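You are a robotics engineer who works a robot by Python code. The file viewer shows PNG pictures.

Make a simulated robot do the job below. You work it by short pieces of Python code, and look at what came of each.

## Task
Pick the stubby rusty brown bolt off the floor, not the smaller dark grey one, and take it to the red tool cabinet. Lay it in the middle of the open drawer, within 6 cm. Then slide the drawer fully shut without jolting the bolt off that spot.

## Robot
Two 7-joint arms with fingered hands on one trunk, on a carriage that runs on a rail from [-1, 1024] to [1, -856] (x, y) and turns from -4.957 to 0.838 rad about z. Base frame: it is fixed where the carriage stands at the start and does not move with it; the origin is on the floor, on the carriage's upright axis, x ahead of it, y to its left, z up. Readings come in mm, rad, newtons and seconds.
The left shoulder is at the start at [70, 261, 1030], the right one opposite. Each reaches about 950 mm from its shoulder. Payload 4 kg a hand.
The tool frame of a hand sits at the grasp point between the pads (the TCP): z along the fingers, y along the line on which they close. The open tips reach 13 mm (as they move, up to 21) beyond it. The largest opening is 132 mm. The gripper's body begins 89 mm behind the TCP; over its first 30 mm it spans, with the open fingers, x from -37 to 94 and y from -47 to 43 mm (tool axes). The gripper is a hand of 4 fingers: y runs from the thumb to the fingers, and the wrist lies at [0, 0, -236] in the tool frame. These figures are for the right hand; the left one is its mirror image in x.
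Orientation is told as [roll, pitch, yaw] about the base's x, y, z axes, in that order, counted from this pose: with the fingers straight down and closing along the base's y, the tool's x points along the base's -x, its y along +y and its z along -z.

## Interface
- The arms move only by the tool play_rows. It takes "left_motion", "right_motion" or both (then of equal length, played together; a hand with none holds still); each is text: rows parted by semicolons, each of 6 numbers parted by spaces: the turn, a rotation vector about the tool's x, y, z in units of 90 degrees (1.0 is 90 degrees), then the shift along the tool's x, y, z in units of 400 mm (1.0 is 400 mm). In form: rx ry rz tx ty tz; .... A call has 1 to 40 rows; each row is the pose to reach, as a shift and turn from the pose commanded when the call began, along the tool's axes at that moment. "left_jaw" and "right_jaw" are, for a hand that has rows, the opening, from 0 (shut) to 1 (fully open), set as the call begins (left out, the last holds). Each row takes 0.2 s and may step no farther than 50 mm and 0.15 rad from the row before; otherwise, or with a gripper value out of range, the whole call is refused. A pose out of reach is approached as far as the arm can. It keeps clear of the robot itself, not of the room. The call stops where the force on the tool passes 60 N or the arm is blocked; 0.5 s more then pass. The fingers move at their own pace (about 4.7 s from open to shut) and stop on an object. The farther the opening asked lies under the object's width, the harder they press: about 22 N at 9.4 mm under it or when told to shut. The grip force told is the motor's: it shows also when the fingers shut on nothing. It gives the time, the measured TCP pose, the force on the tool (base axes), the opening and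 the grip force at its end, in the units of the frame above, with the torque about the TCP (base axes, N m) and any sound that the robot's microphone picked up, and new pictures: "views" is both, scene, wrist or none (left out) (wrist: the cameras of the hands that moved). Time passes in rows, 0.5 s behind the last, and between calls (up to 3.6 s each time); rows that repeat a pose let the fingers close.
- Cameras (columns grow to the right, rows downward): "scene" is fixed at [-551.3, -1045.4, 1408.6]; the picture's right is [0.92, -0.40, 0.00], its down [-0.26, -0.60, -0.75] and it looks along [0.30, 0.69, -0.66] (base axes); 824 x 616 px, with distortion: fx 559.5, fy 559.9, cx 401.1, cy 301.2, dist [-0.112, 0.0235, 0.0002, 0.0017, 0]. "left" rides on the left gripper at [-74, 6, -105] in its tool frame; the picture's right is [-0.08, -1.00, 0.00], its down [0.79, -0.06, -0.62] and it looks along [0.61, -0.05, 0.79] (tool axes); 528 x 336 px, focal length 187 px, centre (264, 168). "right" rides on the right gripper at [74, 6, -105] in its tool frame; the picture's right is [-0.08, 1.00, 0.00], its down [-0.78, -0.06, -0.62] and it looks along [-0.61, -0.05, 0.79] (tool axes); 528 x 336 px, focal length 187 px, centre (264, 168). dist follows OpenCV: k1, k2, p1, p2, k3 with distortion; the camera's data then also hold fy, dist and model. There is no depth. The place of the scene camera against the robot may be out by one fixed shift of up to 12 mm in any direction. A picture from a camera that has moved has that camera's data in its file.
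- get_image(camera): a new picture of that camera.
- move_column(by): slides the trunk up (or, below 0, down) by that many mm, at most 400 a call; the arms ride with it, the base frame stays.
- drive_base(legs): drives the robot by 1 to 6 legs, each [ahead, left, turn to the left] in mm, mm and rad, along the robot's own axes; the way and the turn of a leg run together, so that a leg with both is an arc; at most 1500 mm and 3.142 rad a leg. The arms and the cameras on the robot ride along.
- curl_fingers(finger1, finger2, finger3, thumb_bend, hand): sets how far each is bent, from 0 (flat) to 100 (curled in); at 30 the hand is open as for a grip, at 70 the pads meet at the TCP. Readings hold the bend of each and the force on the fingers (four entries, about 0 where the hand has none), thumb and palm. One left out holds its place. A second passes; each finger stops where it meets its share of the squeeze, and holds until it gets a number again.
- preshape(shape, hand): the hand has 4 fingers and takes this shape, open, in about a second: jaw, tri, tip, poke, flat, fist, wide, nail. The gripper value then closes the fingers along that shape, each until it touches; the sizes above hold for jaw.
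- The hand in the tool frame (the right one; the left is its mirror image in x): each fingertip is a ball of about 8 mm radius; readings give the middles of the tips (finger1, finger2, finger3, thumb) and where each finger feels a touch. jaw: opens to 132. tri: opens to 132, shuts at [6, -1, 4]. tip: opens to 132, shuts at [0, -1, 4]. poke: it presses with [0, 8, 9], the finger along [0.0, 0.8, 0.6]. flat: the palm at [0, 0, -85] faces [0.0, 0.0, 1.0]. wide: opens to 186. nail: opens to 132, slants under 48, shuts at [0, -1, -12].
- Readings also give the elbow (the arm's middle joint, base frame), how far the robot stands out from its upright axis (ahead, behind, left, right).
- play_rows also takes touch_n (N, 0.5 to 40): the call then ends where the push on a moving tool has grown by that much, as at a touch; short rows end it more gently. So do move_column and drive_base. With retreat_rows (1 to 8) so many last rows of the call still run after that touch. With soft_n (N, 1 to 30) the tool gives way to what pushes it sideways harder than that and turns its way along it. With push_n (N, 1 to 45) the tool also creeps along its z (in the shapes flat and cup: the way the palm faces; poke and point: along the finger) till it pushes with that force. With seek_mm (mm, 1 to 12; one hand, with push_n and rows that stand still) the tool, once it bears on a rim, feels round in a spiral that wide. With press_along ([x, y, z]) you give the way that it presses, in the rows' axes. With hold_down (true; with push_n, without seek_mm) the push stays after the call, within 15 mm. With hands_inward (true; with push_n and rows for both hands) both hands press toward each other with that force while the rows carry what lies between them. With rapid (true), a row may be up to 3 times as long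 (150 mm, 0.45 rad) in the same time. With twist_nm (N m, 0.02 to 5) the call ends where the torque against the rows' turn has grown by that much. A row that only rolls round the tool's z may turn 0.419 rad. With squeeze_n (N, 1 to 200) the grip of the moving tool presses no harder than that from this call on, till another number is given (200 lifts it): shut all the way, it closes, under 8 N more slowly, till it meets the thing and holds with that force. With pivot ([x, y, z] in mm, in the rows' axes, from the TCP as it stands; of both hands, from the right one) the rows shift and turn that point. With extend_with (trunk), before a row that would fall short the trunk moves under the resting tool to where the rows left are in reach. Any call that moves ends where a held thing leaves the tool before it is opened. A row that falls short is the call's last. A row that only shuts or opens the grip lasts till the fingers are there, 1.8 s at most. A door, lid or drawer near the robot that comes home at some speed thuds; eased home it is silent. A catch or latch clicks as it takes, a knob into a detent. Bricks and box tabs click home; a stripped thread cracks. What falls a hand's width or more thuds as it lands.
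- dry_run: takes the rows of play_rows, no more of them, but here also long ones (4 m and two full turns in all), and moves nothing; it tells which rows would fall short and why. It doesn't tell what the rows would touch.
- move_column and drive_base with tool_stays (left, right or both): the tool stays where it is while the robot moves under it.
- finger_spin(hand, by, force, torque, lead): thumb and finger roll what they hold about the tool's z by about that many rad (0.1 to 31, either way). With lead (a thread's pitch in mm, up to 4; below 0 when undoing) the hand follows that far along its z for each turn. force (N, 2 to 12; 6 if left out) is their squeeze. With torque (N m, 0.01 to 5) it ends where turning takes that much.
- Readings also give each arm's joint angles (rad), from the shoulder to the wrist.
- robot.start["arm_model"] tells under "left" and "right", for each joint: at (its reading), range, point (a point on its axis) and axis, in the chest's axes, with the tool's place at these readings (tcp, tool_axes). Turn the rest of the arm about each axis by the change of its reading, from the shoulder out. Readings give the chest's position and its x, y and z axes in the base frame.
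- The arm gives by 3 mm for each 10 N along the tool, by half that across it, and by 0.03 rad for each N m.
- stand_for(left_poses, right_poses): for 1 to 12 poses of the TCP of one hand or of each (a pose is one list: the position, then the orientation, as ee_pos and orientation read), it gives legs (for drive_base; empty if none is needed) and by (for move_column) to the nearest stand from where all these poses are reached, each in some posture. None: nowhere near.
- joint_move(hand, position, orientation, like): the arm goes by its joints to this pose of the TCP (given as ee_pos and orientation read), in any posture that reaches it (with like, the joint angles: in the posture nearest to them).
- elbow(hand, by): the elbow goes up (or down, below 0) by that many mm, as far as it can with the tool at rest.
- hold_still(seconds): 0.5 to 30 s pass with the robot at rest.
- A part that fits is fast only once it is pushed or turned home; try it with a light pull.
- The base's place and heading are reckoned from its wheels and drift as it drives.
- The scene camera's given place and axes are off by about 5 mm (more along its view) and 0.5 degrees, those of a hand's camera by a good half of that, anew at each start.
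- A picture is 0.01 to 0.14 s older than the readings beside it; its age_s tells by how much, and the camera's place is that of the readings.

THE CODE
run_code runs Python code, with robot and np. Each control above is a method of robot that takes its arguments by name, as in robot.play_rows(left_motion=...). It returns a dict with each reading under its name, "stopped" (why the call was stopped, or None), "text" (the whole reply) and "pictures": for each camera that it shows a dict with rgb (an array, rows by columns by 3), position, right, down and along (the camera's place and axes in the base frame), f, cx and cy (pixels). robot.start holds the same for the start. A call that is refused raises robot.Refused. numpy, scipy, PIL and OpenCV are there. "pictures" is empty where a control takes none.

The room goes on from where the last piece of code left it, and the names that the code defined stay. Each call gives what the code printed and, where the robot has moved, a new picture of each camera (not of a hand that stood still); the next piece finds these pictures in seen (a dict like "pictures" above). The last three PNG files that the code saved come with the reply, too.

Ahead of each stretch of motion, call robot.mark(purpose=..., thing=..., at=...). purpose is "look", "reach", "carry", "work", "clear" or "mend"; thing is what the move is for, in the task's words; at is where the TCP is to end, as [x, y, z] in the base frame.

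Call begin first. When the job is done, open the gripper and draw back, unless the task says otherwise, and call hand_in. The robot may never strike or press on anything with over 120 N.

Request:
begin()

```text
The code runs in /workdir/runs/start0.
time: 0.0
left_ee_pos: [477.3, -77.2, 828.3]
left_orientation: [0.0, 0.0, -0.001]
left_force: [0.5, 0.0, -0.2]
left_wrist_torque: [0.05, -0.02, 0.01]
left_gripper_width: 131.9
left_finger_force: 0.1
left_shape: jaw
left_bend: [30.0, 30.0, 30.0, 30.0]
left_finger forces: [0.0, 0.1, 0.0, 0.1, 0.0, 0.1]
left_fingertips: [[-23.4, 74.6, 4.7], [0.7, 73.8, 5.6], [23.7, 74.3, 4.9], [0.2, -75.5, 4.8]]
left_joint angles: [1.538, 0.054, -1.424, 1.424, -1.627, 1.709, -0.206]
left_elbow: [444.2, 250.4, 1024.0]
right_ee_pos: [321.4, -361.5, 900.2]
right_orientation: [0.0, -0.001, -0.001]
right_force: [-0.3, 0.4, 0.2]
right_wrist_torque: [-0.02, 0.05, 0.0]
right_gripper_width: 131.7
right_finger_force: 0.1
right_shape: jaw
right_bend: [30.0, 30.0, 30.0, 30.0]
right_finger forces: [0.0, 0.1, 0.0, 0.0, 0.0, 0.1]
right_fingertips: [[23.1, 73.6, 5.6], [-0.1, 73.8, 4.7], [-22.7, 74.6, 5.2], [0.7, -74.8, 4.1]]
right_joint angles: [0.953, 1.325, -0.506, 2.285, -1.368, 2.011, 2.498]
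right_elbow: [171.5, -619.1, 992.6]
trunk travel left (down, up): [-507.0, 433.0]
robot x, y, heading: [-2.7, 0.4, -0.003]
stands out: [585.0, 218.0, 1234.0, 1066.0]
chest position: [0.5, -0.2, 1029.0]
chest axes: [[1.0, 0.0, 0.0], [0.0, 1.0, 0.0], [0.0, 0.0, 1.0]]
at 0 s; pictures: scene, right, left
```

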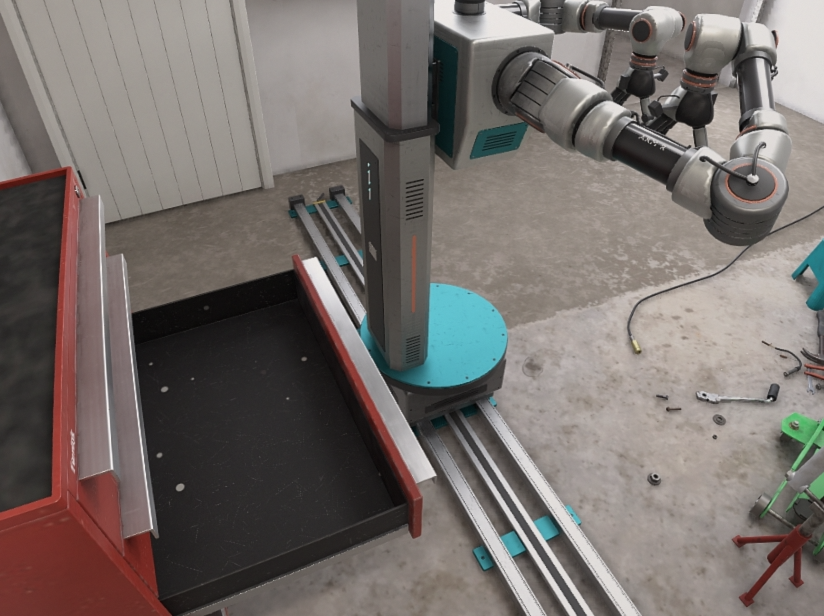

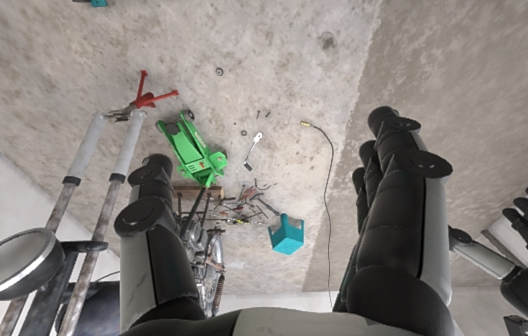

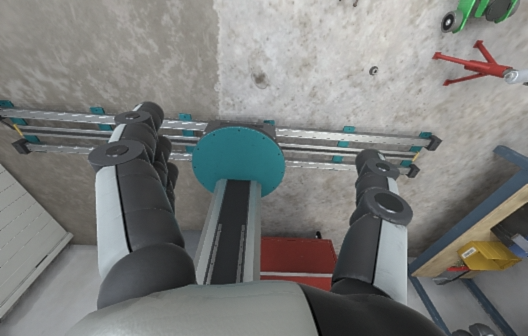

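```python
from PIL import Image
import cv2, json
s=robot.start
print([k for k in s.keys()])
print(s['arm_model'])
for c,p in s['pictures'].items():
    print(c,{k:v for k,v in p.items() if k!='rgb'})
def crop(p,box,sc,name):
    im=Image.fromarray(p['rgb'] if isinstance(p,dict) else p).crop(box)
    im=im.resize((int(im.width*sc),int(im.height*sc)),Image.BICUBIC); im.save(name)
crop(s['pictures']['scene'],(630,370,750,460),8,'a.png')
crop(s['pictures']['right'],(220,90,320,165),9,'b.png')
crop(s['pictures']['scene'],(0,150,480,616),2,'c.png')
```

```text
['stopped', 'text', 'time', 'left_ee_pos', 'left_orientation', 'left_force', 'left_wrist_torque', 'left_gripper_width', 'left_finger_force', 'left_shape', 'left_bend', 'left_finger forces', 'left_fingertips', 'left_joint angles', 'left_elbow', 'right_ee_pos', 'right_orientation', 'right_force', 'right_wrist_torque', 'right_gripper_width', 'right_finger_force', 'right_shape', 'right_bend', 'right_finger forces', 'right_fingertips', 'right_joint angles', 'right_elbow', 'trunk travel left (down, up)', 'robot x, y, heading', 'stands out', 'chest position', 'chest axes', 'pictures', 'arm_model']
{'left': {'at': [1.53694, 0.05376, -1.42401, 1.42471, -1.62612, 1.70903, -0.20577], 'range': [[-1.15192, 2.96706], [-0.40143, 2.56563], [-2.56563, 2.56563], [0.03491, 2.51327], [-2.86234, 2.86234], [-2.00713, 2.00713], [-3.00197, 3.00197]], 'point': [[70.0, 187.9, 0.0], [70.0, 261.0, 0.0], [181.6, 267.0, -3.8], [443.7, 250.1, -8.1], [495.8, 153.8, 4.8], [477.9, -77.3, 35.7], [478.0, -77.3, -19.3]], 'axis': [[0.0, -1.0, 0.0], [0.0338, 0.0, 0.9994], [-0.998, -0.0538, 0.0338], [-0.0256, -0.146, -0.989], [-0.2028, 0.9695, -0.1378], [0.9788, 0.2048, 0.0004], [-0.0004, 0.0, 1.0]], 'slides': [False, False, False, False, False, False, False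], 'tcp': [478.0, -77.3, -200.6], 'tool_axes': [[-1.0, -0.0004, -0.0004], [-0.0004, 1.0, 0.0], [0.0004, 0.0, -1.0]]}, 'right': {'at': [0.95295, 1.32488, -0.50667, 2.28481, -1.36886, 2.00992, 2.49826], 'range': [[-1.15192, 2.96706], [-0.40143, 2.56563], [-2.56563, 2.56563], [0.03491, 2.51327], [-2.86234, 2.86234], [-2.00713, 2.00713], [-3.00197, 3.00197]], 'point': [[70.0, -187.9, 0.0], [70.0, -261.0, 0.0], [92.2, -369.5, -15.8], [171.9, -618.7, -38.8], [252.2, -562.7, 11.9], [322.3, -361.1, 107.3], [322.3, -361.1, 52.3]], 'axis': [[0.0, -1.0, 0.0], [-0.5793, 0.0, -0.8151], [0.1985, -0.9699, -0.1411], [-0.4103, -0.2129, 0.8868], [0.5427, 0.7245, 0.425], [-0.8003, 0.5996, -0.0001], [0.0, -0.0002, -1.0]], 'slides': [False, False, False, False, False, False, False], 'tcp': [322.3, -361.1, -129.0], 'tool_axes': [[-1.0, -0.0004, 0.0], [-0.0004, 1.0, -0.0002], [0.0, -0.0002, -1.0]]}}
scene {'position': array([ -551.3, -1045.4,  1408.6]), 'right': array([ 0.9162, -0.4006,  0.    ]), 'down': array([-0.2638, -0.6033, -0.7526]), 'along': array([ 0.3015,  0.6896, -0.6584]), 'f': 559.5, 'cx': 401.1, 'cy': 301.2, 'fy': 559.9, 'dist': array([-0.112 ,  0.0235,  0.0002,  0.0017,  0.    ]), 'model': 'radial', 'age_s': 0.085}
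right {'position': array([ 246.8, -355.8, 1006. ]), 'right': array([ 0.0763,  0.9971, -0.0012]), 'down': array([ 0.7861, -0.0594,  0.6152]), 'along': array([ 0.6134, -0.0478, -0.7883]), 'f': 187.2, 'cx': 264.0, 'cy': 168.0, 'age_s': 0.03}
left {'position': array([553.4, -70.8, 933.3]), 'right': array([ 7.660e-02, -9.971e-01, -7.000e-04]), 'down': array([-0.7849, -0.0607,  0.6167]), 'along': array([-0.615 , -0.0467, -0.7872]), 'f': 187.2, 'cx': 264.0, 'cy': 168.0, 'age_s': 0.032}
at 0 s; pictures: a.png, b.png, c.png
```

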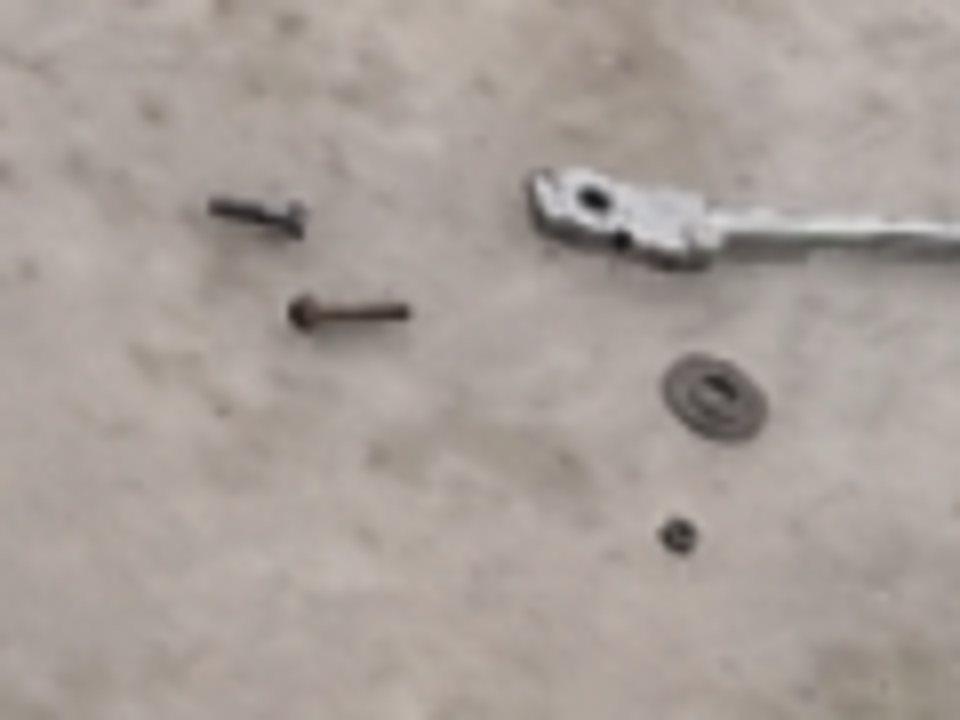

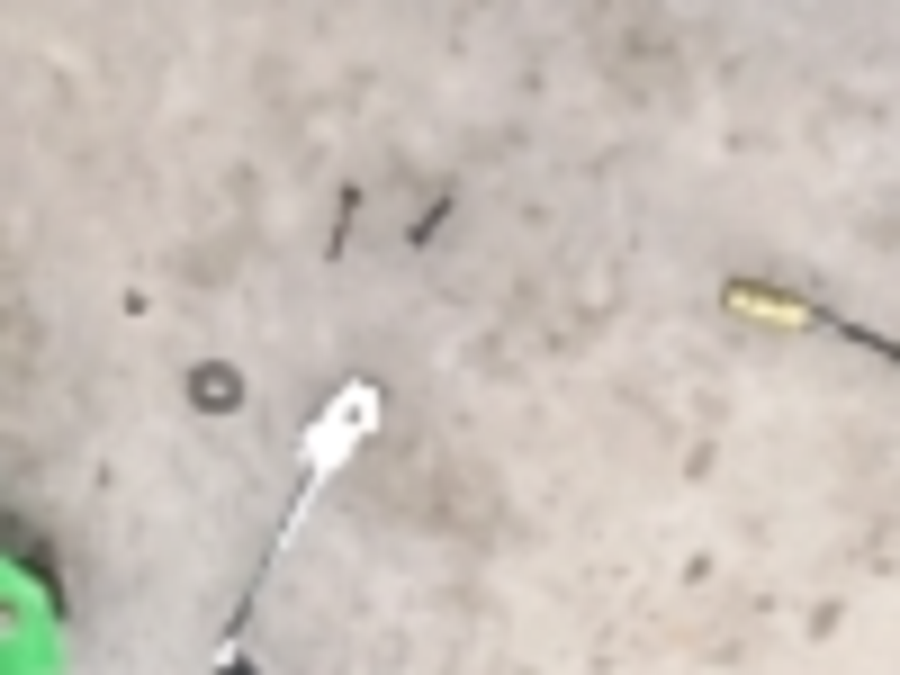

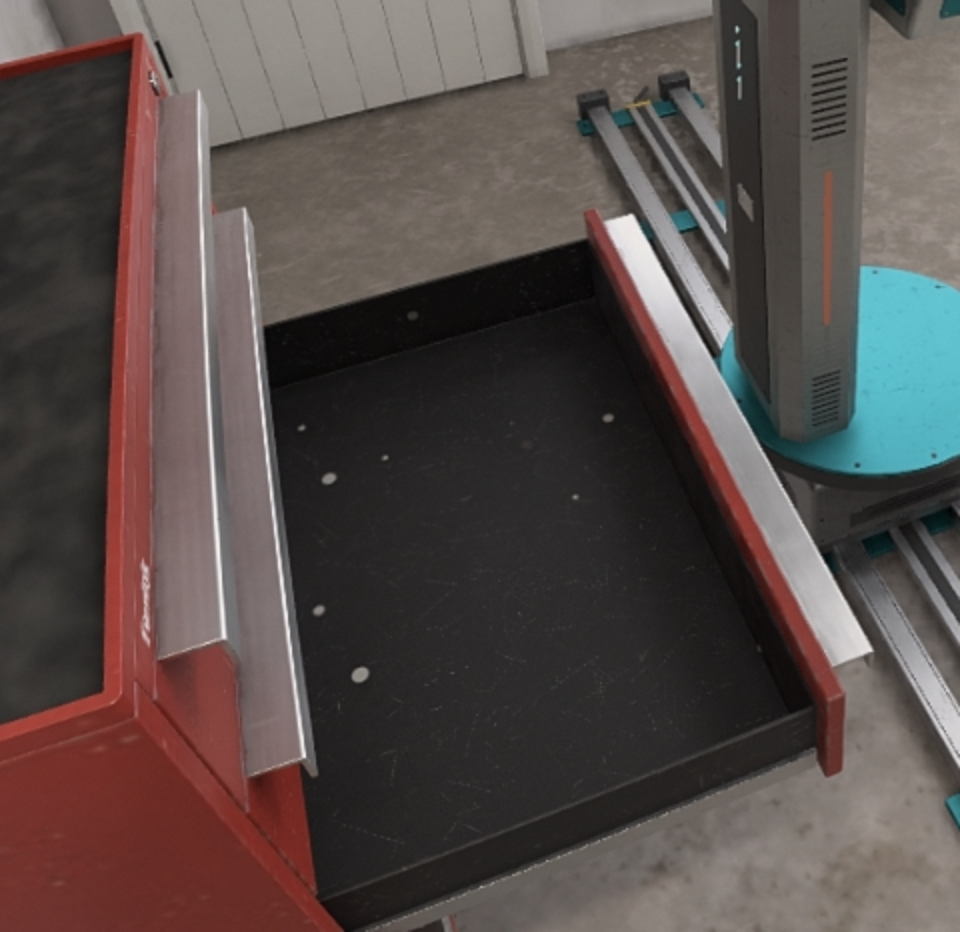

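```python
from scipy.spatial.transform import Rotation as Rot
def ray(p,u,v):
    f=p['f'];fy=p.get('fy',f)
    if 'dist' in p:
        K=np.array([[f,0,p['cx']],[0,fy,p['cy']],[0,0,1]])
        x,y=cv2.undistortPointsIter(np.array([[[u,v]]],float),K,np.array(p['dist'],float),None,None,(3,100,1e-10))[0,0]
    else: x=(u-p['cx'])/f;y=(v-p['cy'])/fy
    d=np.array(p['along'])+x*np.array(p['right'])+y*np.array(p['down'])
    return np.array(p['position'],float),d/np.linalg.norm(d)
def onz(p,u,v,z=0,ax=2):
    o,d=ray(p,u,v);return o+d*(z-o[ax])/d[ax]
def tri(*rs):
    A=np.zeros((3,3));b=np.zeros(3)
    for o,d in rs:
        M=np.eye(3)-np.outer(d,d);A+=M;b+=M@o
    x=np.linalg.solve(A,b)
    return x,[np.linalg.norm(np.cross(x-o,d)) for o,d in rs]
def proj(p,X):
    d=np.array(X,float)-p['position'];z=d@p['along'];x=d@p['right']/z;y=d@p['down']/z
    if 'dist' in p:
        k1,k2,p1,p2,k3=p['dist'];r2=x*x+y*y;q=1+k1*r2+k2*r2*r2+k3*r2**3
        x,y=x*q+2*p1*x*y+p2*(r2+2*x*x),y*q+p1*(r2+2*y*y)+2*p2*x*y
    return np.array([p['cx']+p['f']*x,p['cy']+p.get('fy',p['f'])*y])
np.set_printoptions(precision=3,suppress=True)
S=s['pictures']['scene'];R0=s['pictures']['right'];L0=s['pictures']['left']
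def c2(box,sc,u,v): return box[0]+(u+.5)/sc-.5, box[1]+(v+.5)/sc-.5
for n,a,b in [('bh',(302,313),(350,194)),('bt',(409,312),(333,260)),('gh',(295,220),(417,238)),('gt',(210,207),(450,200)),('nut',(678,536),(135,303)),('washer',(714,397),(215,388))]:
    a=c2((630,370),8,*a);b=c2((220,90),9,*b)
    print(n,onz(S,*a,4),onz(R0,*b,4),tri(ray(S,*a),ray(R0,*b)))
crop(L0,(200,200,400,310),5,'a.png')
crop(L0,(0,0,528,336),2,'b.png')
crop(R0,(0,0,528,336),2,'c.png')
```

```text
bh [ 662.431 -393.146    4.   ] [ 629.267 -416.769    4.   ] (array([ 611.987, -416.153,   57.883]), [np.float64(4.0189033384769965), np.float64(4.018903338477083)])
bt [ 703.214 -411.608    4.   ] [ 670.594 -431.366    4.   ] (array([ 654.437, -431.111,   52.694]), [np.float64(5.2472322452948), np.float64(5.247232245294864)])
gh [ 693.997 -355.231    4.   ] [ 660.27  -377.987    4.   ] (array([ 641.543, -379.694,   58.294]), [np.float64(4.455419999229959), np.float64(4.455419999230178)])
gt [ 666.173 -334.876    4.   ] [ 637.646 -356.18     4.   ] (array([ 620.926, -358.117,   52.997]), [np.float64(2.9641522246871257), np.float64(2.9641522246871816)])
nut [ 721.711 -540.447    4.   ] [ 689.661 -559.812    4.   ] (array([ 674.656, -554.326,   49.205]), [np.float64(5.613606827350664), np.float64(5.6136068273503135)])
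washer [ 786.597 -497.603    4.   ] [ 752.793 -517.66     4.   ] (array([ 734.294, -513.831,   51.748]), [np.float64(6.10240353068488), np.float64(6.102403530684987)])
at 0 s; pictures: a.png, b.png, c.png
```

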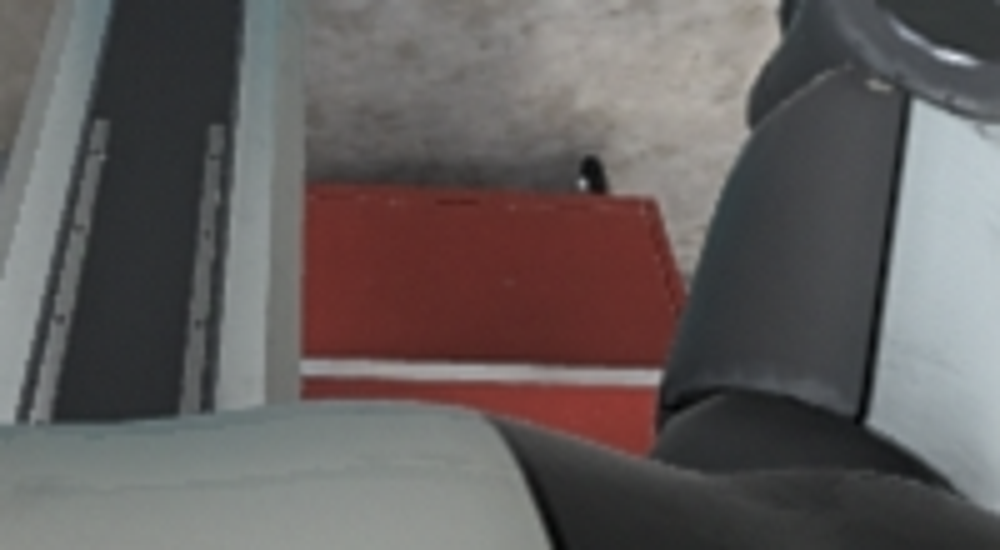

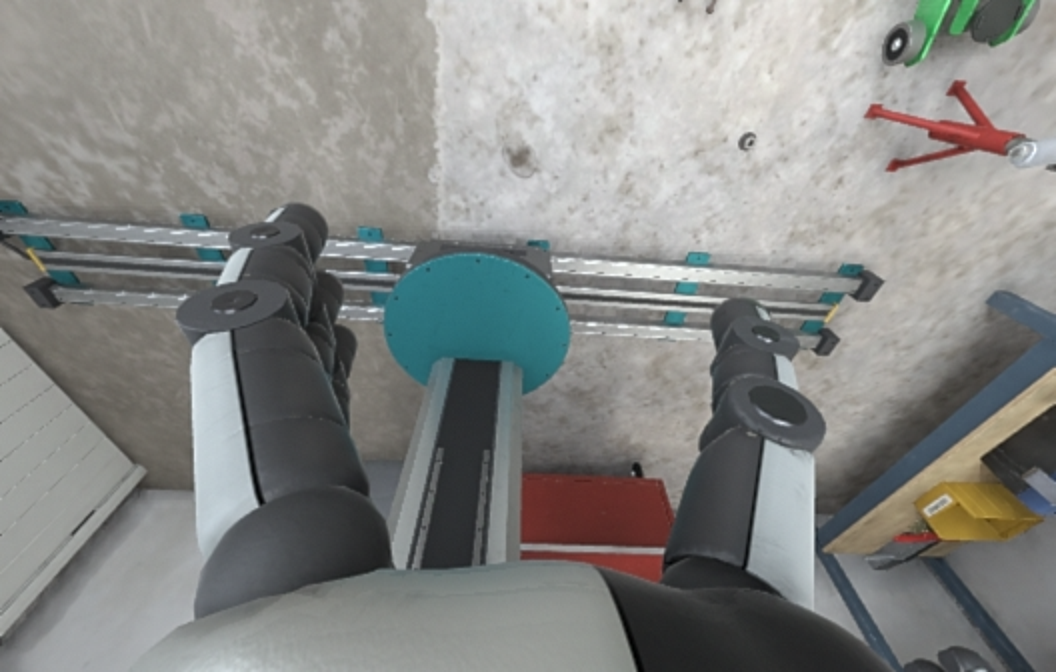

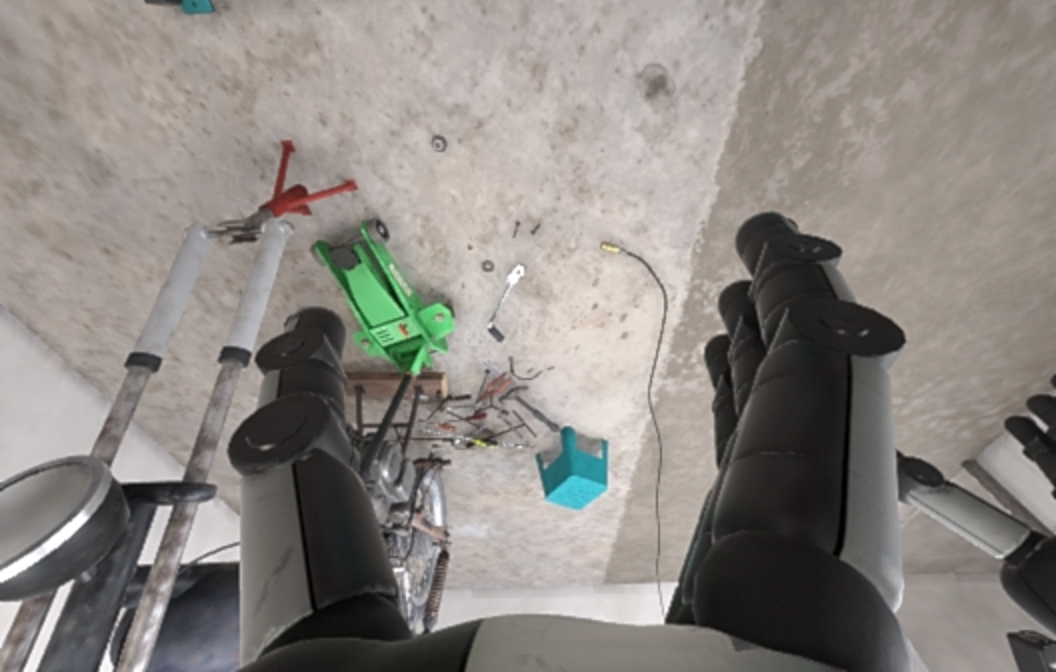

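```python
def ortho(p,x0,x1,y0,y1,z=0,res=2):
    xs=np.arange(x1,x0,-res);ys=np.arange(y1,y0,-res)
    X,Y=np.meshgrid(xs,ys,indexing='ij')
    P=np.stack([X,Y,np.full_like(X,z)],-1).astype(float)
    uv=proj(p,P)
    return cv2.remap(np.ascontiguousarray(p['rgb']),uv[0].astype(np.float32),uv[1].astype(np.float32),cv2.INTER_CUBIC)
ims=[ortho(p,-200,1000,-1000,100,0,1.5) for p in (S,R0,L0)]
for i,n in zip(ims,'abc'): Image.fromarray(i).save(n+'.png')
print(tri(ray(R0,219,71.5),ray(L0,373.8,70.3)),onz(S,654.5,479,8))
print(tri(ray(R0,*c2((220,90),9,350,194)),ray(L0,354.7,4.5)))
```

```text
(array([ 419.049, -590.034,  -18.868]), [np.float64(5.282209166692252), np.float64(5.2822091666923905)]) [ 443.824 -574.47     8.   ]
(array([ 633.282, -415.037,  -15.099]), [np.float64(4.163013275184255), np.float64(4.163013275184345)])
at 0 s; pictures: a.png, b.png, c.png
```

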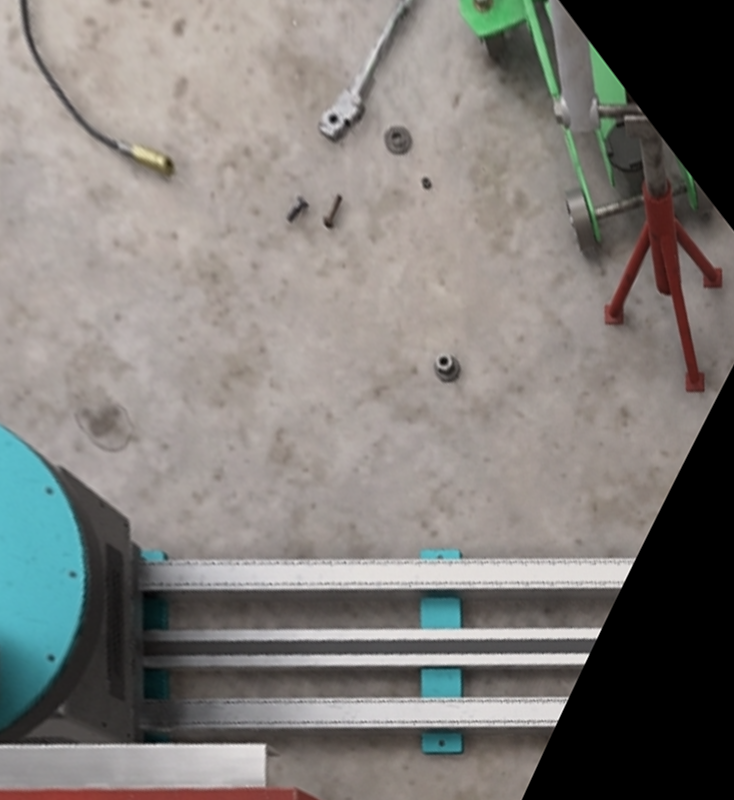

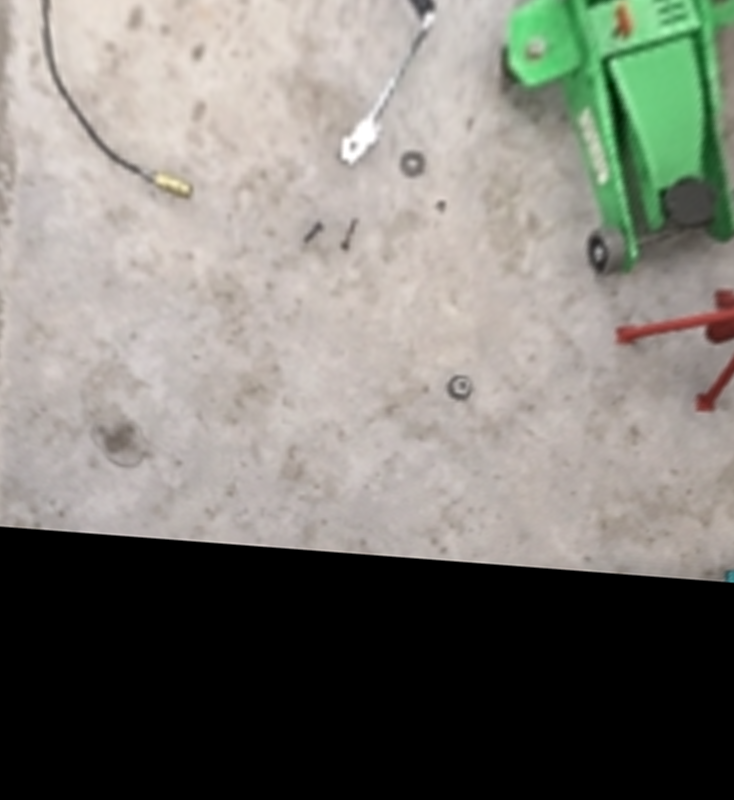

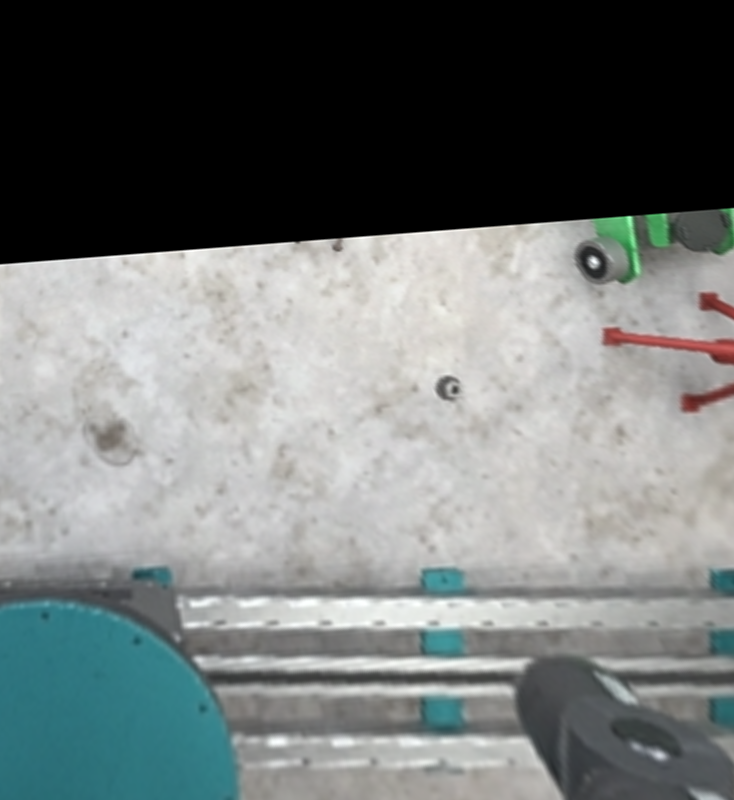

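```python
RD=np.diag([-1.,1,-1])
def Rof(o): return Rot.from_euler('xyz',o).as_matrix()@RD
def oof(R): return Rot.from_matrix(R@RD).as_euler('xyz')
def pose(r,h='right'): return np.array(r[h+'_ee_pos'],float),Rof(r[h+'_orientation'])
def rows(p0,Rm0,ps):
    out=[]
    for p,R in ps:
        rv=Rot.from_matrix(Rm0.T@R).as_rotvec()/(np.pi/2);t=Rm0.T@(np.array(p)-p0)/400
        out.append(' '.join('%.5f'%v for v in [*rv,*t]))
    return '; '.join(out)
def ease(n,a=0.25):
    t=np.linspace(0,1,2001);v=np.minimum(1,np.minimum(t,1-t)/a)+0.02;c=np.cumsum(v);c=(c-c[0])/(c[-1]-c[0])
    return np.interp(np.arange(1,n+1)/n,t,c)
def slerp(Ra,Rb,t): return Ra@Rot.from_rotvec(t*Rot.from_matrix(Ra.T@Rb).as_rotvec()).as_matrix()
def bez(P,t):
    P=[np.array(p,float) for p in P]
    while len(P)>1: P=[(1-t)*a+t*b for a,b in zip(P,P[1:])]
    return P[0]
def path(P,Ra,Rb,n,a=0.25):
    ts=np.linspace(0,1,401);pts=np.array([bez(P,t) for t in ts]);L=np.r_[0,np.cumsum(np.linalg.norm(np.diff(pts,axis=0),axis=1))]+ts*1e-6
    return [(bez(P,np.interp(e*L[-1],L,ts)),slerp(Ra,Rb,e)) for e in ease(n,a)]
print(robot.stand_for(right_poses=[[653,-418,5,0,0,-0.36],[640,-412,130,0,0,-0.36]])['text'])
# cabinet from the scene picture, for a guess of the far side's y
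pts={'front_top_far':(296,256),'front_top_near':(418,497),'front_bot_near':(417,536),'handle_far':(316,257.5),'handle_near':(435.5,476),'floor_far_front':(297,299),'floor_far_back':(136,343),'wall_far_back':(132,313),'wall_far_front':(294,269.5),'wall_near_front':(406,504),'wall_near_back':(160,601),'top_far':(70,168),'top_near':(66,501)}
for k,v in pts.items(): print(k,ray(S,*v)[1])
print(onz(L0,318,231.5,0),onz(L0,330.5,239.5,100),onz(L0,262,237,100))
```

```text
legs: [[0.0, -74.4, 0.0], [0.0, 0.0, 0.524]]
by: -500.0
front_top_far [ 0.147  0.798 -0.585]
front_top_near [ 0.222  0.437 -0.872]
front_bot_near [ 0.198  0.386 -0.901]
handle_far [ 0.18   0.787 -0.591]
handle_near [ 0.262  0.452 -0.853]
floor_far_front [ 0.129  0.754 -0.644]
floor_far_back [-0.148  0.752 -0.642]
wall_far_back [-0.141  0.784 -0.605]
wall_far_front [ 0.137  0.785 -0.604]
wall_near_front [ 0.199  0.436 -0.878]
wall_near_back [-0.215  0.43  -0.877]
top_far [-0.168  0.905 -0.391]
top_near [-0.306  0.576 -0.758]
[-833.366 -643.674    0.   ] [-786.722 -711.117  100.   ] [-793.738 -157.75   100.   ]
at 0 s; pictures: scene
```

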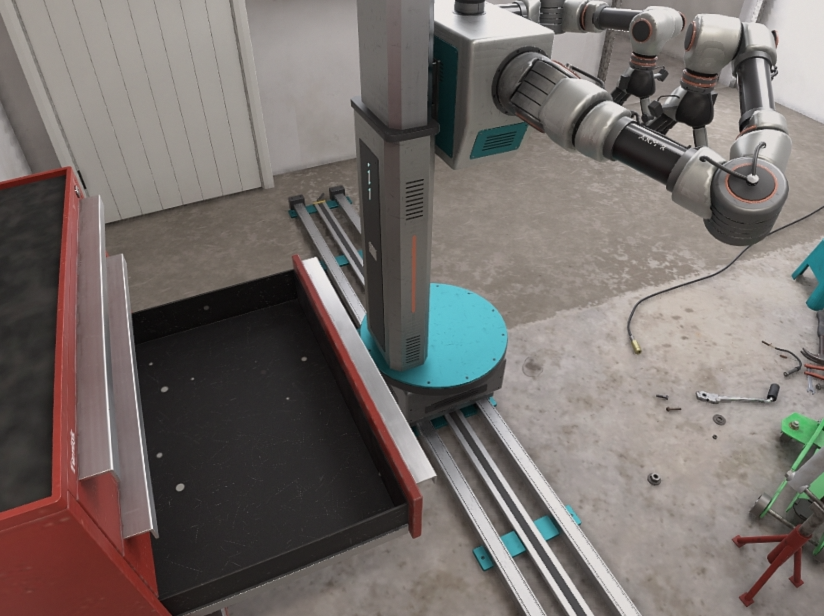

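```python
p0,Rm0=pose(s)
Rg=Rof([0,0,-0.36])
for z in (505,495,470):
    print(z,robot.dry_run(right_motion=rows(p0,Rm0,[([640,-412,630],Rg),([653,-418,z],Rg)]))['text'])
AM=s['arm_model']
def fk(h,q):
    m=AM[h];T=np.eye(4);pts=[]
    for i in range(7):
        a=np.array(m['axis'][i]);a=a/np.linalg.norm(a);p=np.array(m['point'][i])
        pts.append(T[:3,:3]@p+T[:3,3])
        R=Rot.from_rotvec(a*(q[i]-m['at'][i])).as_matrix();A=np.eye(4);A[:3,:3]=R;A[:3,3]=p-R@p;T=T@A
    return T[:3,:3]@np.array(m['tcp'])+T[:3,3],T[:3,:3]@np.array(m['tool_axes']).T,pts
q=list(AM['right']['at'])
for e in (0.035,0.3,0.5,0.7,0.9,1.2):
    q[3]=e;pp=fk('right',q)[2];print(e,np.linalg.norm(pp[5]-pp[1]))
for x in (600,620,640): print(x,robot.stand_for(right_poses=[[x,-418,5,0,0,-0.36]])['text'])
```

```text
505 every row is in reach
right fingertips at the last pose, as now bent (base frame): [[658.0, -340.0, 500.0], [680.0, -348.0, 500.0], [701.0, -356.0, 500.0], [627.0, -487.0, 501.0]]
495 every row is in reach
right fingertips at the last pose, as now bent (base frame): [[658.0, -340.0, 490.0], [680.0, -348.0, 490.0], [701.0, -356.0, 490.0], [627.0, -487.0, 491.0]]
470 every row is in reach
right fingertips at the last pose, as now bent (base frame): [[658.0, -340.0, 465.0], [679.0, -348.0, 465.0], [701.0, -356.0, 465.0], [627.0, -487.0, 466.0]]
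0.035 705.7606299393257
0.3 697.3713007154444
0.5 682.9616645828104
0.7 661.7584648098807
0.9 633.976593126776
1.2 580.6040070317086
600 legs: [[0.0, 0.0, 0.262]]
by: -500.0
620 legs: [[0.0, -74.4, 0.0], [0.0, 0.0, 0.262]]
by: -500.0
640 legs: [[0.0, 0.0, 0.524]]
by: -500.0
at 0 s; pictures: scene
```

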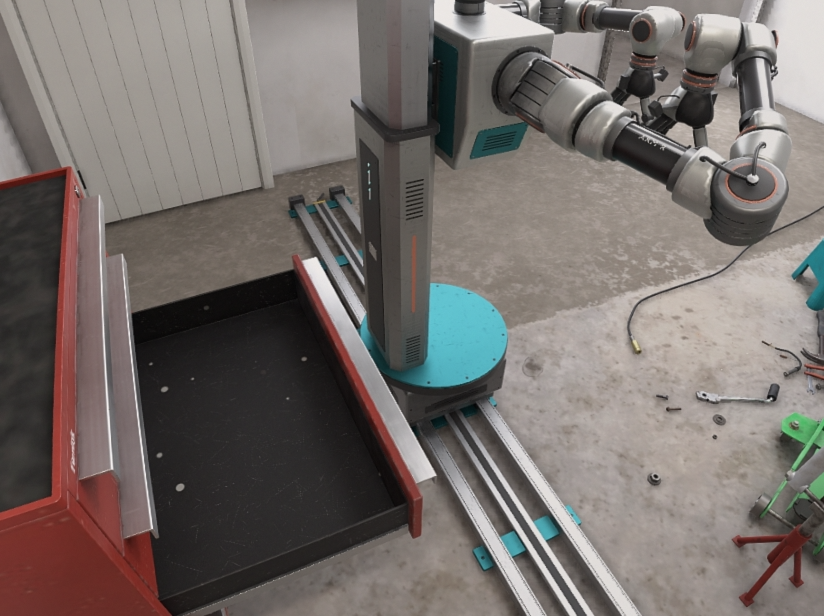

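```python
def show(r,h='right'):
    print('stopped:',r['stopped'])
    for k in r:
        if k.startswith(h) or k in('time','chest position','robot x, y, heading','trunk travel left (down, up)') or 'sound' in k: print(' ',k,r[k])
robot.mark(purpose='reach',thing='rusty brown bolt',at=[648,-416,110])
r=robot.move_column(by=-400);print(r['stopped'],r['right_ee_pos'])
P1=robot.get_image(camera='right')['pictures']['right']
if r['stopped'] is None:
    r=robot.move_column(by=-100);print(r['stopped'],r['right_ee_pos'])
    r=robot.preshape(shape='nail',hand='right');show(r)
    P2=robot.get_image(camera='right')['pictures']['right']
    uv=proj(P2,[653,-418,4]);print(uv)
    box=(int(uv[0])-40,int(uv[1])-30,int(uv[0])+40,int(uv[1])+30);print(box);crop(P2,box,12,'a.png')
```

```text
None [321.4, -362.4, 502.1]
None [322.0, -360.4, 402.6]
stopped: None
  time 8.4
  right_ee_pos [322.1, -360.5, 402.2]
  right_orientation [0.0, -0.001, -0.001]
  right_force [-0.2, 0.2, 0.0]
  right_wrist_torque [-0.02, -0.03, 0.01]
  right_gripper_width 131.8
  right_finger_force 0.0
  right_shape nail
  right_bend [2.0, 30.0, 2.0, 28.0]
  right_finger forces [0.0, 0.1, 0.0, 0.0, 0.0, 0.1]
  right_fingertips [[23.2, 101.6, -11.6], [-0.1, 73.8, 4.7], [-22.5, 101.4, -10.7], [-0.2, -75.0, 4.6]]
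  right_joint angles [0.965, 1.326, -0.52, 2.285, -1.367, 2.007, 2.499]
  right_elbow [171.2, -619.5, 490.0]
  trunk travel left (down, up) [-7.0, 933.0]
  robot x, y, heading [-2.7, 0.4, -0.003]
  chest position [-0.9, 0.6, 528.8]
[255.082 171.881]
(215, 141, 295, 201)
at 8 s; pictures: scene, right, left, a.png
```

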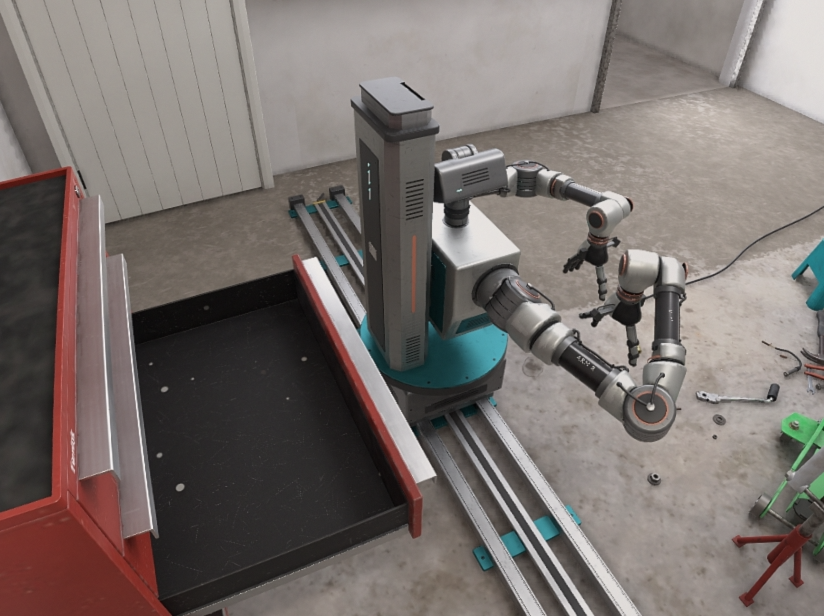

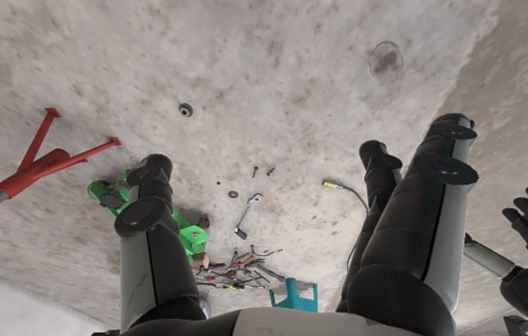

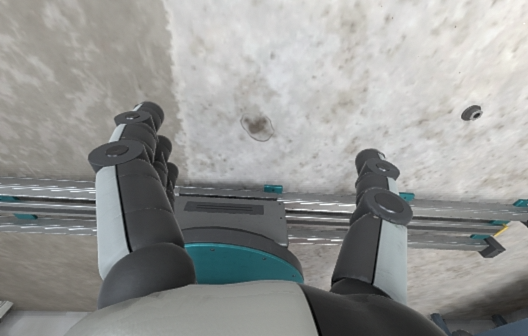

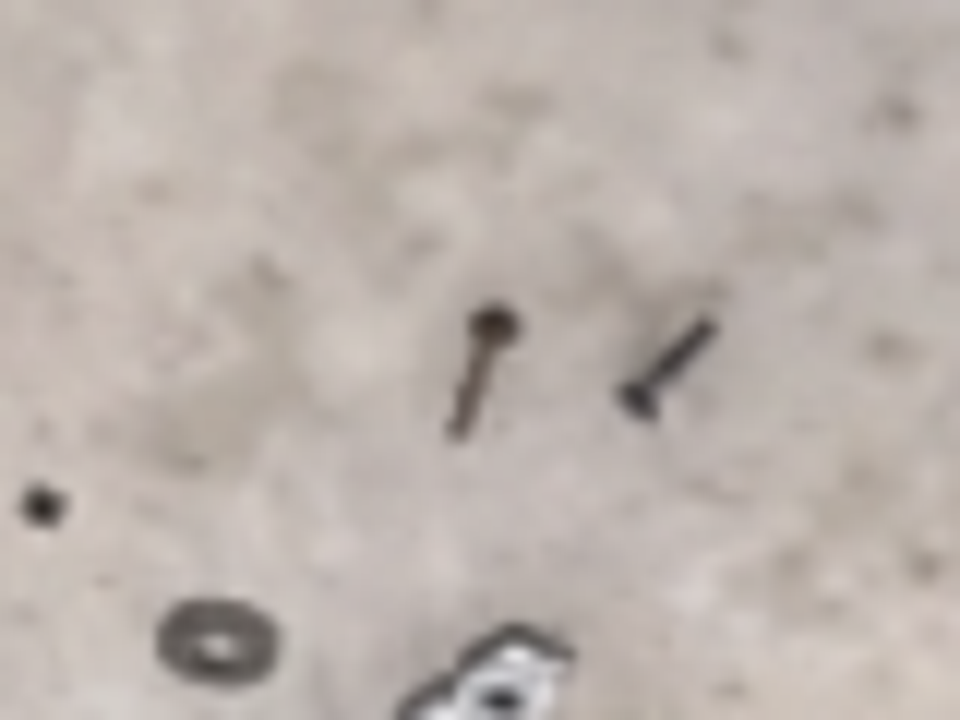

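```python
bh=onz(P2,*c2(box,12,495,318),6);bt=onz(P2,*c2(box,12,456,440),3);print(bh,bt)
yaw=np.arctan2(*(bt-bh)[[1,0]]);print(yaw)
c=0.58*bh+0.42*bt
p0,Rm0=pose(r)
Rg=Rof([0,0,yaw]);tgt=np.array([c[0],c[1],60])
ps=path([p0,[c[0]-20,c[1]+3,250],tgt],Rm0,Rg,18)
robot.mark(purpose='reach',thing='rusty brown bolt',at=tgt.tolist())
r=robot.play_rows(right_motion=rows(p0,Rm0,ps),right_jaw=24/132,views='wrist');show(r)
cmd=(tgt,Rg)
P3=robot.get_image(camera='right')['pictures']['right']
uv=proj(P3,c);print(uv)
box=(int(uv[0])-80,int(uv[1])-50,int(uv[0])+80,int(uv[1])+70);print(box);crop(P3,box,6,'a.png')
```

```text
[ 630.563 -413.11     6.   ] [ 677.34  -429.615    3.   ]
-0.3392066552482642
stopped: None
  time 12.4
  right_ee_pos [649.1, -420.5, 57.4]
  right_orientation [0.002, 0.003, -0.337]
  right_force [-0.7, 0.1, 1.1]
  right_wrist_torque [-0.01, 0.02, -0.01]
  right_gripper_width 23.6
  right_finger_force 0.0
  right_shape nail
  right_bend [1.0, 69.0, 1.0, 51.0]
  right_finger forces [0.0, 0.1, 0.0, 0.1, 0.0, 0.1]
  right_fingertips [[23.2, 102.6, -11.5], [0.4, 20.6, -11.6], [-22.8, 103.7, -11.7], [0.4, -21.7, -12.2]]
  right_joint angles [0.956, 0.675, -0.969, 0.824, -2.037, 1.389, 1.957]
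  right_elbow [331.9, -475.0, 365.9]
  right joints allow a turn about the tool's z of [1.047, -4.887]
  trunk travel left (down, up) [-7.0, 933.0]
  robot x, y, heading [-2.7, 0.4, -0.003]
  chest position [0.1, -0.9, 530.2]
[264.721 125.486]
(184, 75, 344, 195)
at 12 s; pictures: scene, right, a.png
```

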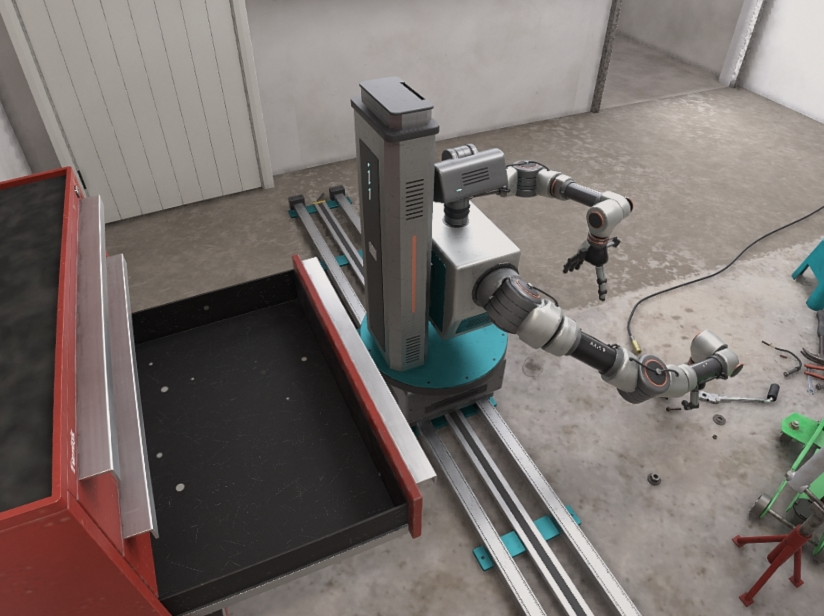

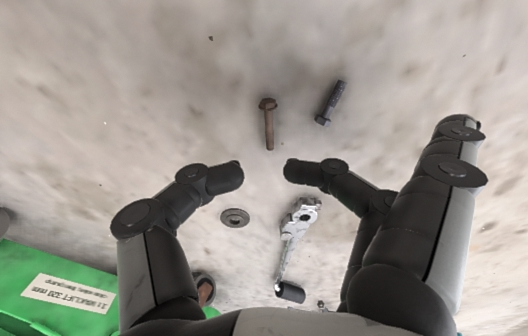

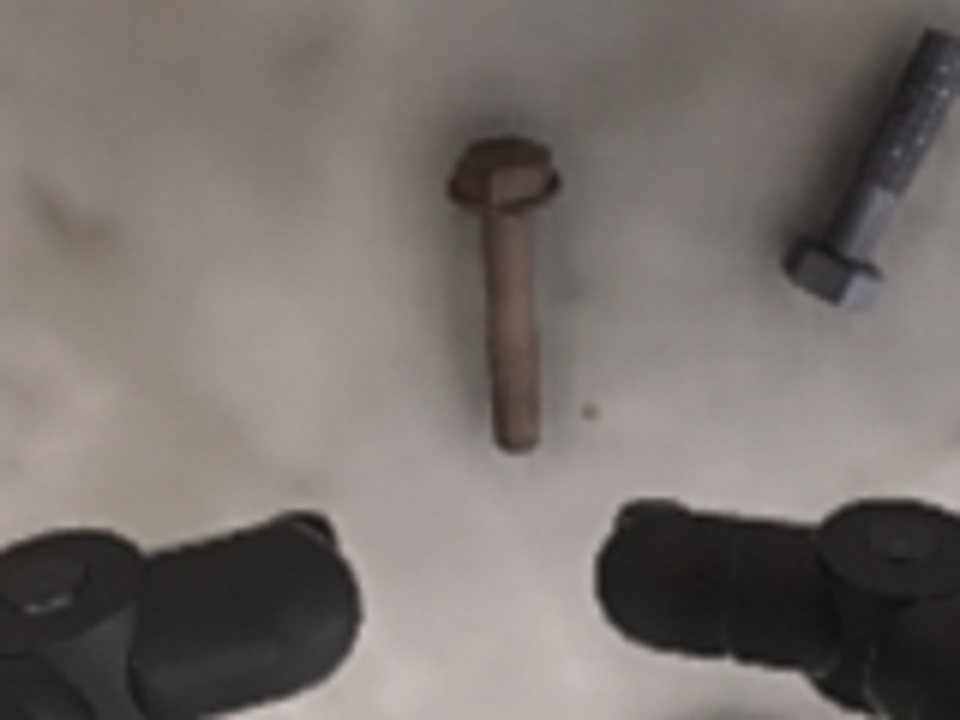

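```python
H=onz(P3,*c2(box,6,502,152),8.5);F=onz(P3,*c2(box,6,504,186),8);T=onz(P3,*c2(box,6,516,446),4)
print(H,F,T,np.linalg.norm(T-H),np.arctan2(*(T-F)[[1,0]]))
print('flange',np.linalg.norm(onz(P3,*c2(box,6,448,190),8)-onz(P3,*c2(box,6,561,182),8)),'shank',np.linalg.norm(onz(P3,*c2(box,6,486,300),6)-onz(P3,*c2(box,6,536,298),6)))
p,R=pose(r)
for t in r['right_fingertips']:
    uv=proj(P3,p+R@np.array(t));print((uv-np.array(box[:2])+.5)*6)
for X in (H,F,T): print(R.T@(X-p))
print(tri(ray(P3,*c2(box,6,504,180)),ray(P2,*c2((215,141),12,494,325))))
```

```text
[ 628.68  -408.405    8.5  ] [ 633.271 -410.052    8.   ] [ 675.765 -425.887    4.   ] 50.427440650201625 -0.35669659364304995
flange 15.857766252375024 shank 7.566880564105512
[1592.482  287.947]
[674.709 544.345]
[1392.641  660.236]
[280.876 571.81 ]
[23.124  4.565 48.979]
[18.245  4.527 49.464]
[-27.107   3.626  53.326]
(array([ 633.542, -411.915,    5.079]), [np.float64(1.8266412105973446), np.float64(1.826641210597468)])
at 12 s; pictures: none, as the robot has not moved
```

```python
def toolplane(P,p,R,u,v,x):
    o,d=ray(P,u,v);o=R.T@(o-p);d=R.T@d;return o+d*(x-o[0])/d[0]
print(toolplane(P3,p,R,334,165.5,10),toolplane(P3,p,R,191,172,10),toolplane(P3,p,R,386,197,10))
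yaw=-0.357
g=F+15*np.array([np.cos(yaw),np.sin(yaw),0]);g[2]=0;Rg=Rof([0,0,yaw])
for uv in [(314.5,119),(322,121),(330,124),(342,81)]:
    X=onz(P3,*uv,6);print(X,Rg.T@(X-g))
```

```text
[ 10.     38.811 -26.318] [ 10.    -40.761 -24.354] [ 10.     54.089 -50.462]
[ 661.86  -376.747    6.   ] [-0.147 41.196 -6.   ]
[ 666.432 -371.059    6.   ] [-2.443 48.124 -6.   ]
[ 672.221 -365.074    6.   ] [-5.776 55.754 -6.   ]
[ 639.642 -349.001    6.   ] [30.366 59.429 -6.   ]
at 12 s; pictures: none, as the robot has not moved
```

```python
p0,Rm0=pose(r)
tgt=g+Rg@np.array([0,0.3,0])+[0,0,5]
robot.mark(purpose='reach',thing='rusty brown bolt',at=[tgt[0],tgt[1],0])
ps=path([p0,[tgt[0],tgt[1],35],tgt],Rm0,Rg,6,0.4)
r=robot.play_rows(right_motion=rows(p0,Rm0,ps),right_jaw=19/132);show(r)
Z='0 0 0 0 0 0'
if r['stopped'] is None:
    r=robot.play_rows(right_motion=';'.join([Z]*4),push_n=3);show(r)
P4=robot.get_image(camera='right')['pictures']['right']
box=(184,110,344,230);crop(P4,box,6,'a.png')
```

```text
stopped: None
  time 14.1
  right_ee_pos [648.4, -415.2, 5.8]
  right_orientation [0.002, -0.003, -0.354]
  right_force [-0.7, -0.7, 0.7]
  right_wrist_torque [0.01, -0.01, -0.01]
  right_gripper_width 18.8
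  right_finger_force 0.1
  right_shape nail
  right_bend [2.0, 70.0, 2.0, 54.0]
  right_finger forces [0.0, 0.0, 0.1, 0.1, 0.1, 0.0]
  right_fingertips [[23.0, 100.8, -11.1], [-0.5, 17.0, -11.1], [-22.8, 101.5, -10.4], [-0.1, -18.5, -12.2]]
  right_joint angles [0.913, 0.609, -0.972, 0.705, -2.054, 1.281, 1.93]
  right_elbow [333.8, -451.8, 347.6]
  right joints allow a turn about the tool's z of [1.047, -4.887]
  trunk travel left (down, up) [-7.0, 933.0]
  robot x, y, heading [-2.7, 0.4, -0.003]
  chest position [0.1, -0.9, 530.2]
stopped: None
  time 15.1
  right_ee_pos [648.8, -416.1, 2.8]
  right_orientation [0.004, -0.003, -0.356]
  right_force [-0.2, 0.3, 2.8]
  right_mean force [0.39, 0.06, 0.83]
  right_wrist_torque [0.13, -0.06, 0.02]
  right_gripper_width 18.7
  right_finger_force 0.1
  right_shape nail
  right_bend [2.0, 70.0, 2.0, 54.0]
  right_finger forces [0.0, 2.4, 0.1, 0.0, 0.0, 0.0]
  right_fingertips [[23.0, 100.8, -11.1], [-0.5, 17.0, -11.1], [-22.8, 101.5, -10.4], [-0.1, -18.5, -12.2]]
  right_touch [None, [0.7, 41.5, -9.7], None, None]
  right_joint angles [0.911, 0.602, -0.97, 0.689, -2.053, 1.272, 1.922]
  right_elbow [333.9, -451.6, 349.2]
  right joints allow a turn about the tool's z of [1.047, -4.887]
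  trunk travel left (down, up) [-7.0, 933.0]
  robot x, y, heading [-2.7, 0.4, -0.003]
  chest position [-0.0, -0.8, 530.2]
at 16 s; pictures: scene, right, a.png
```

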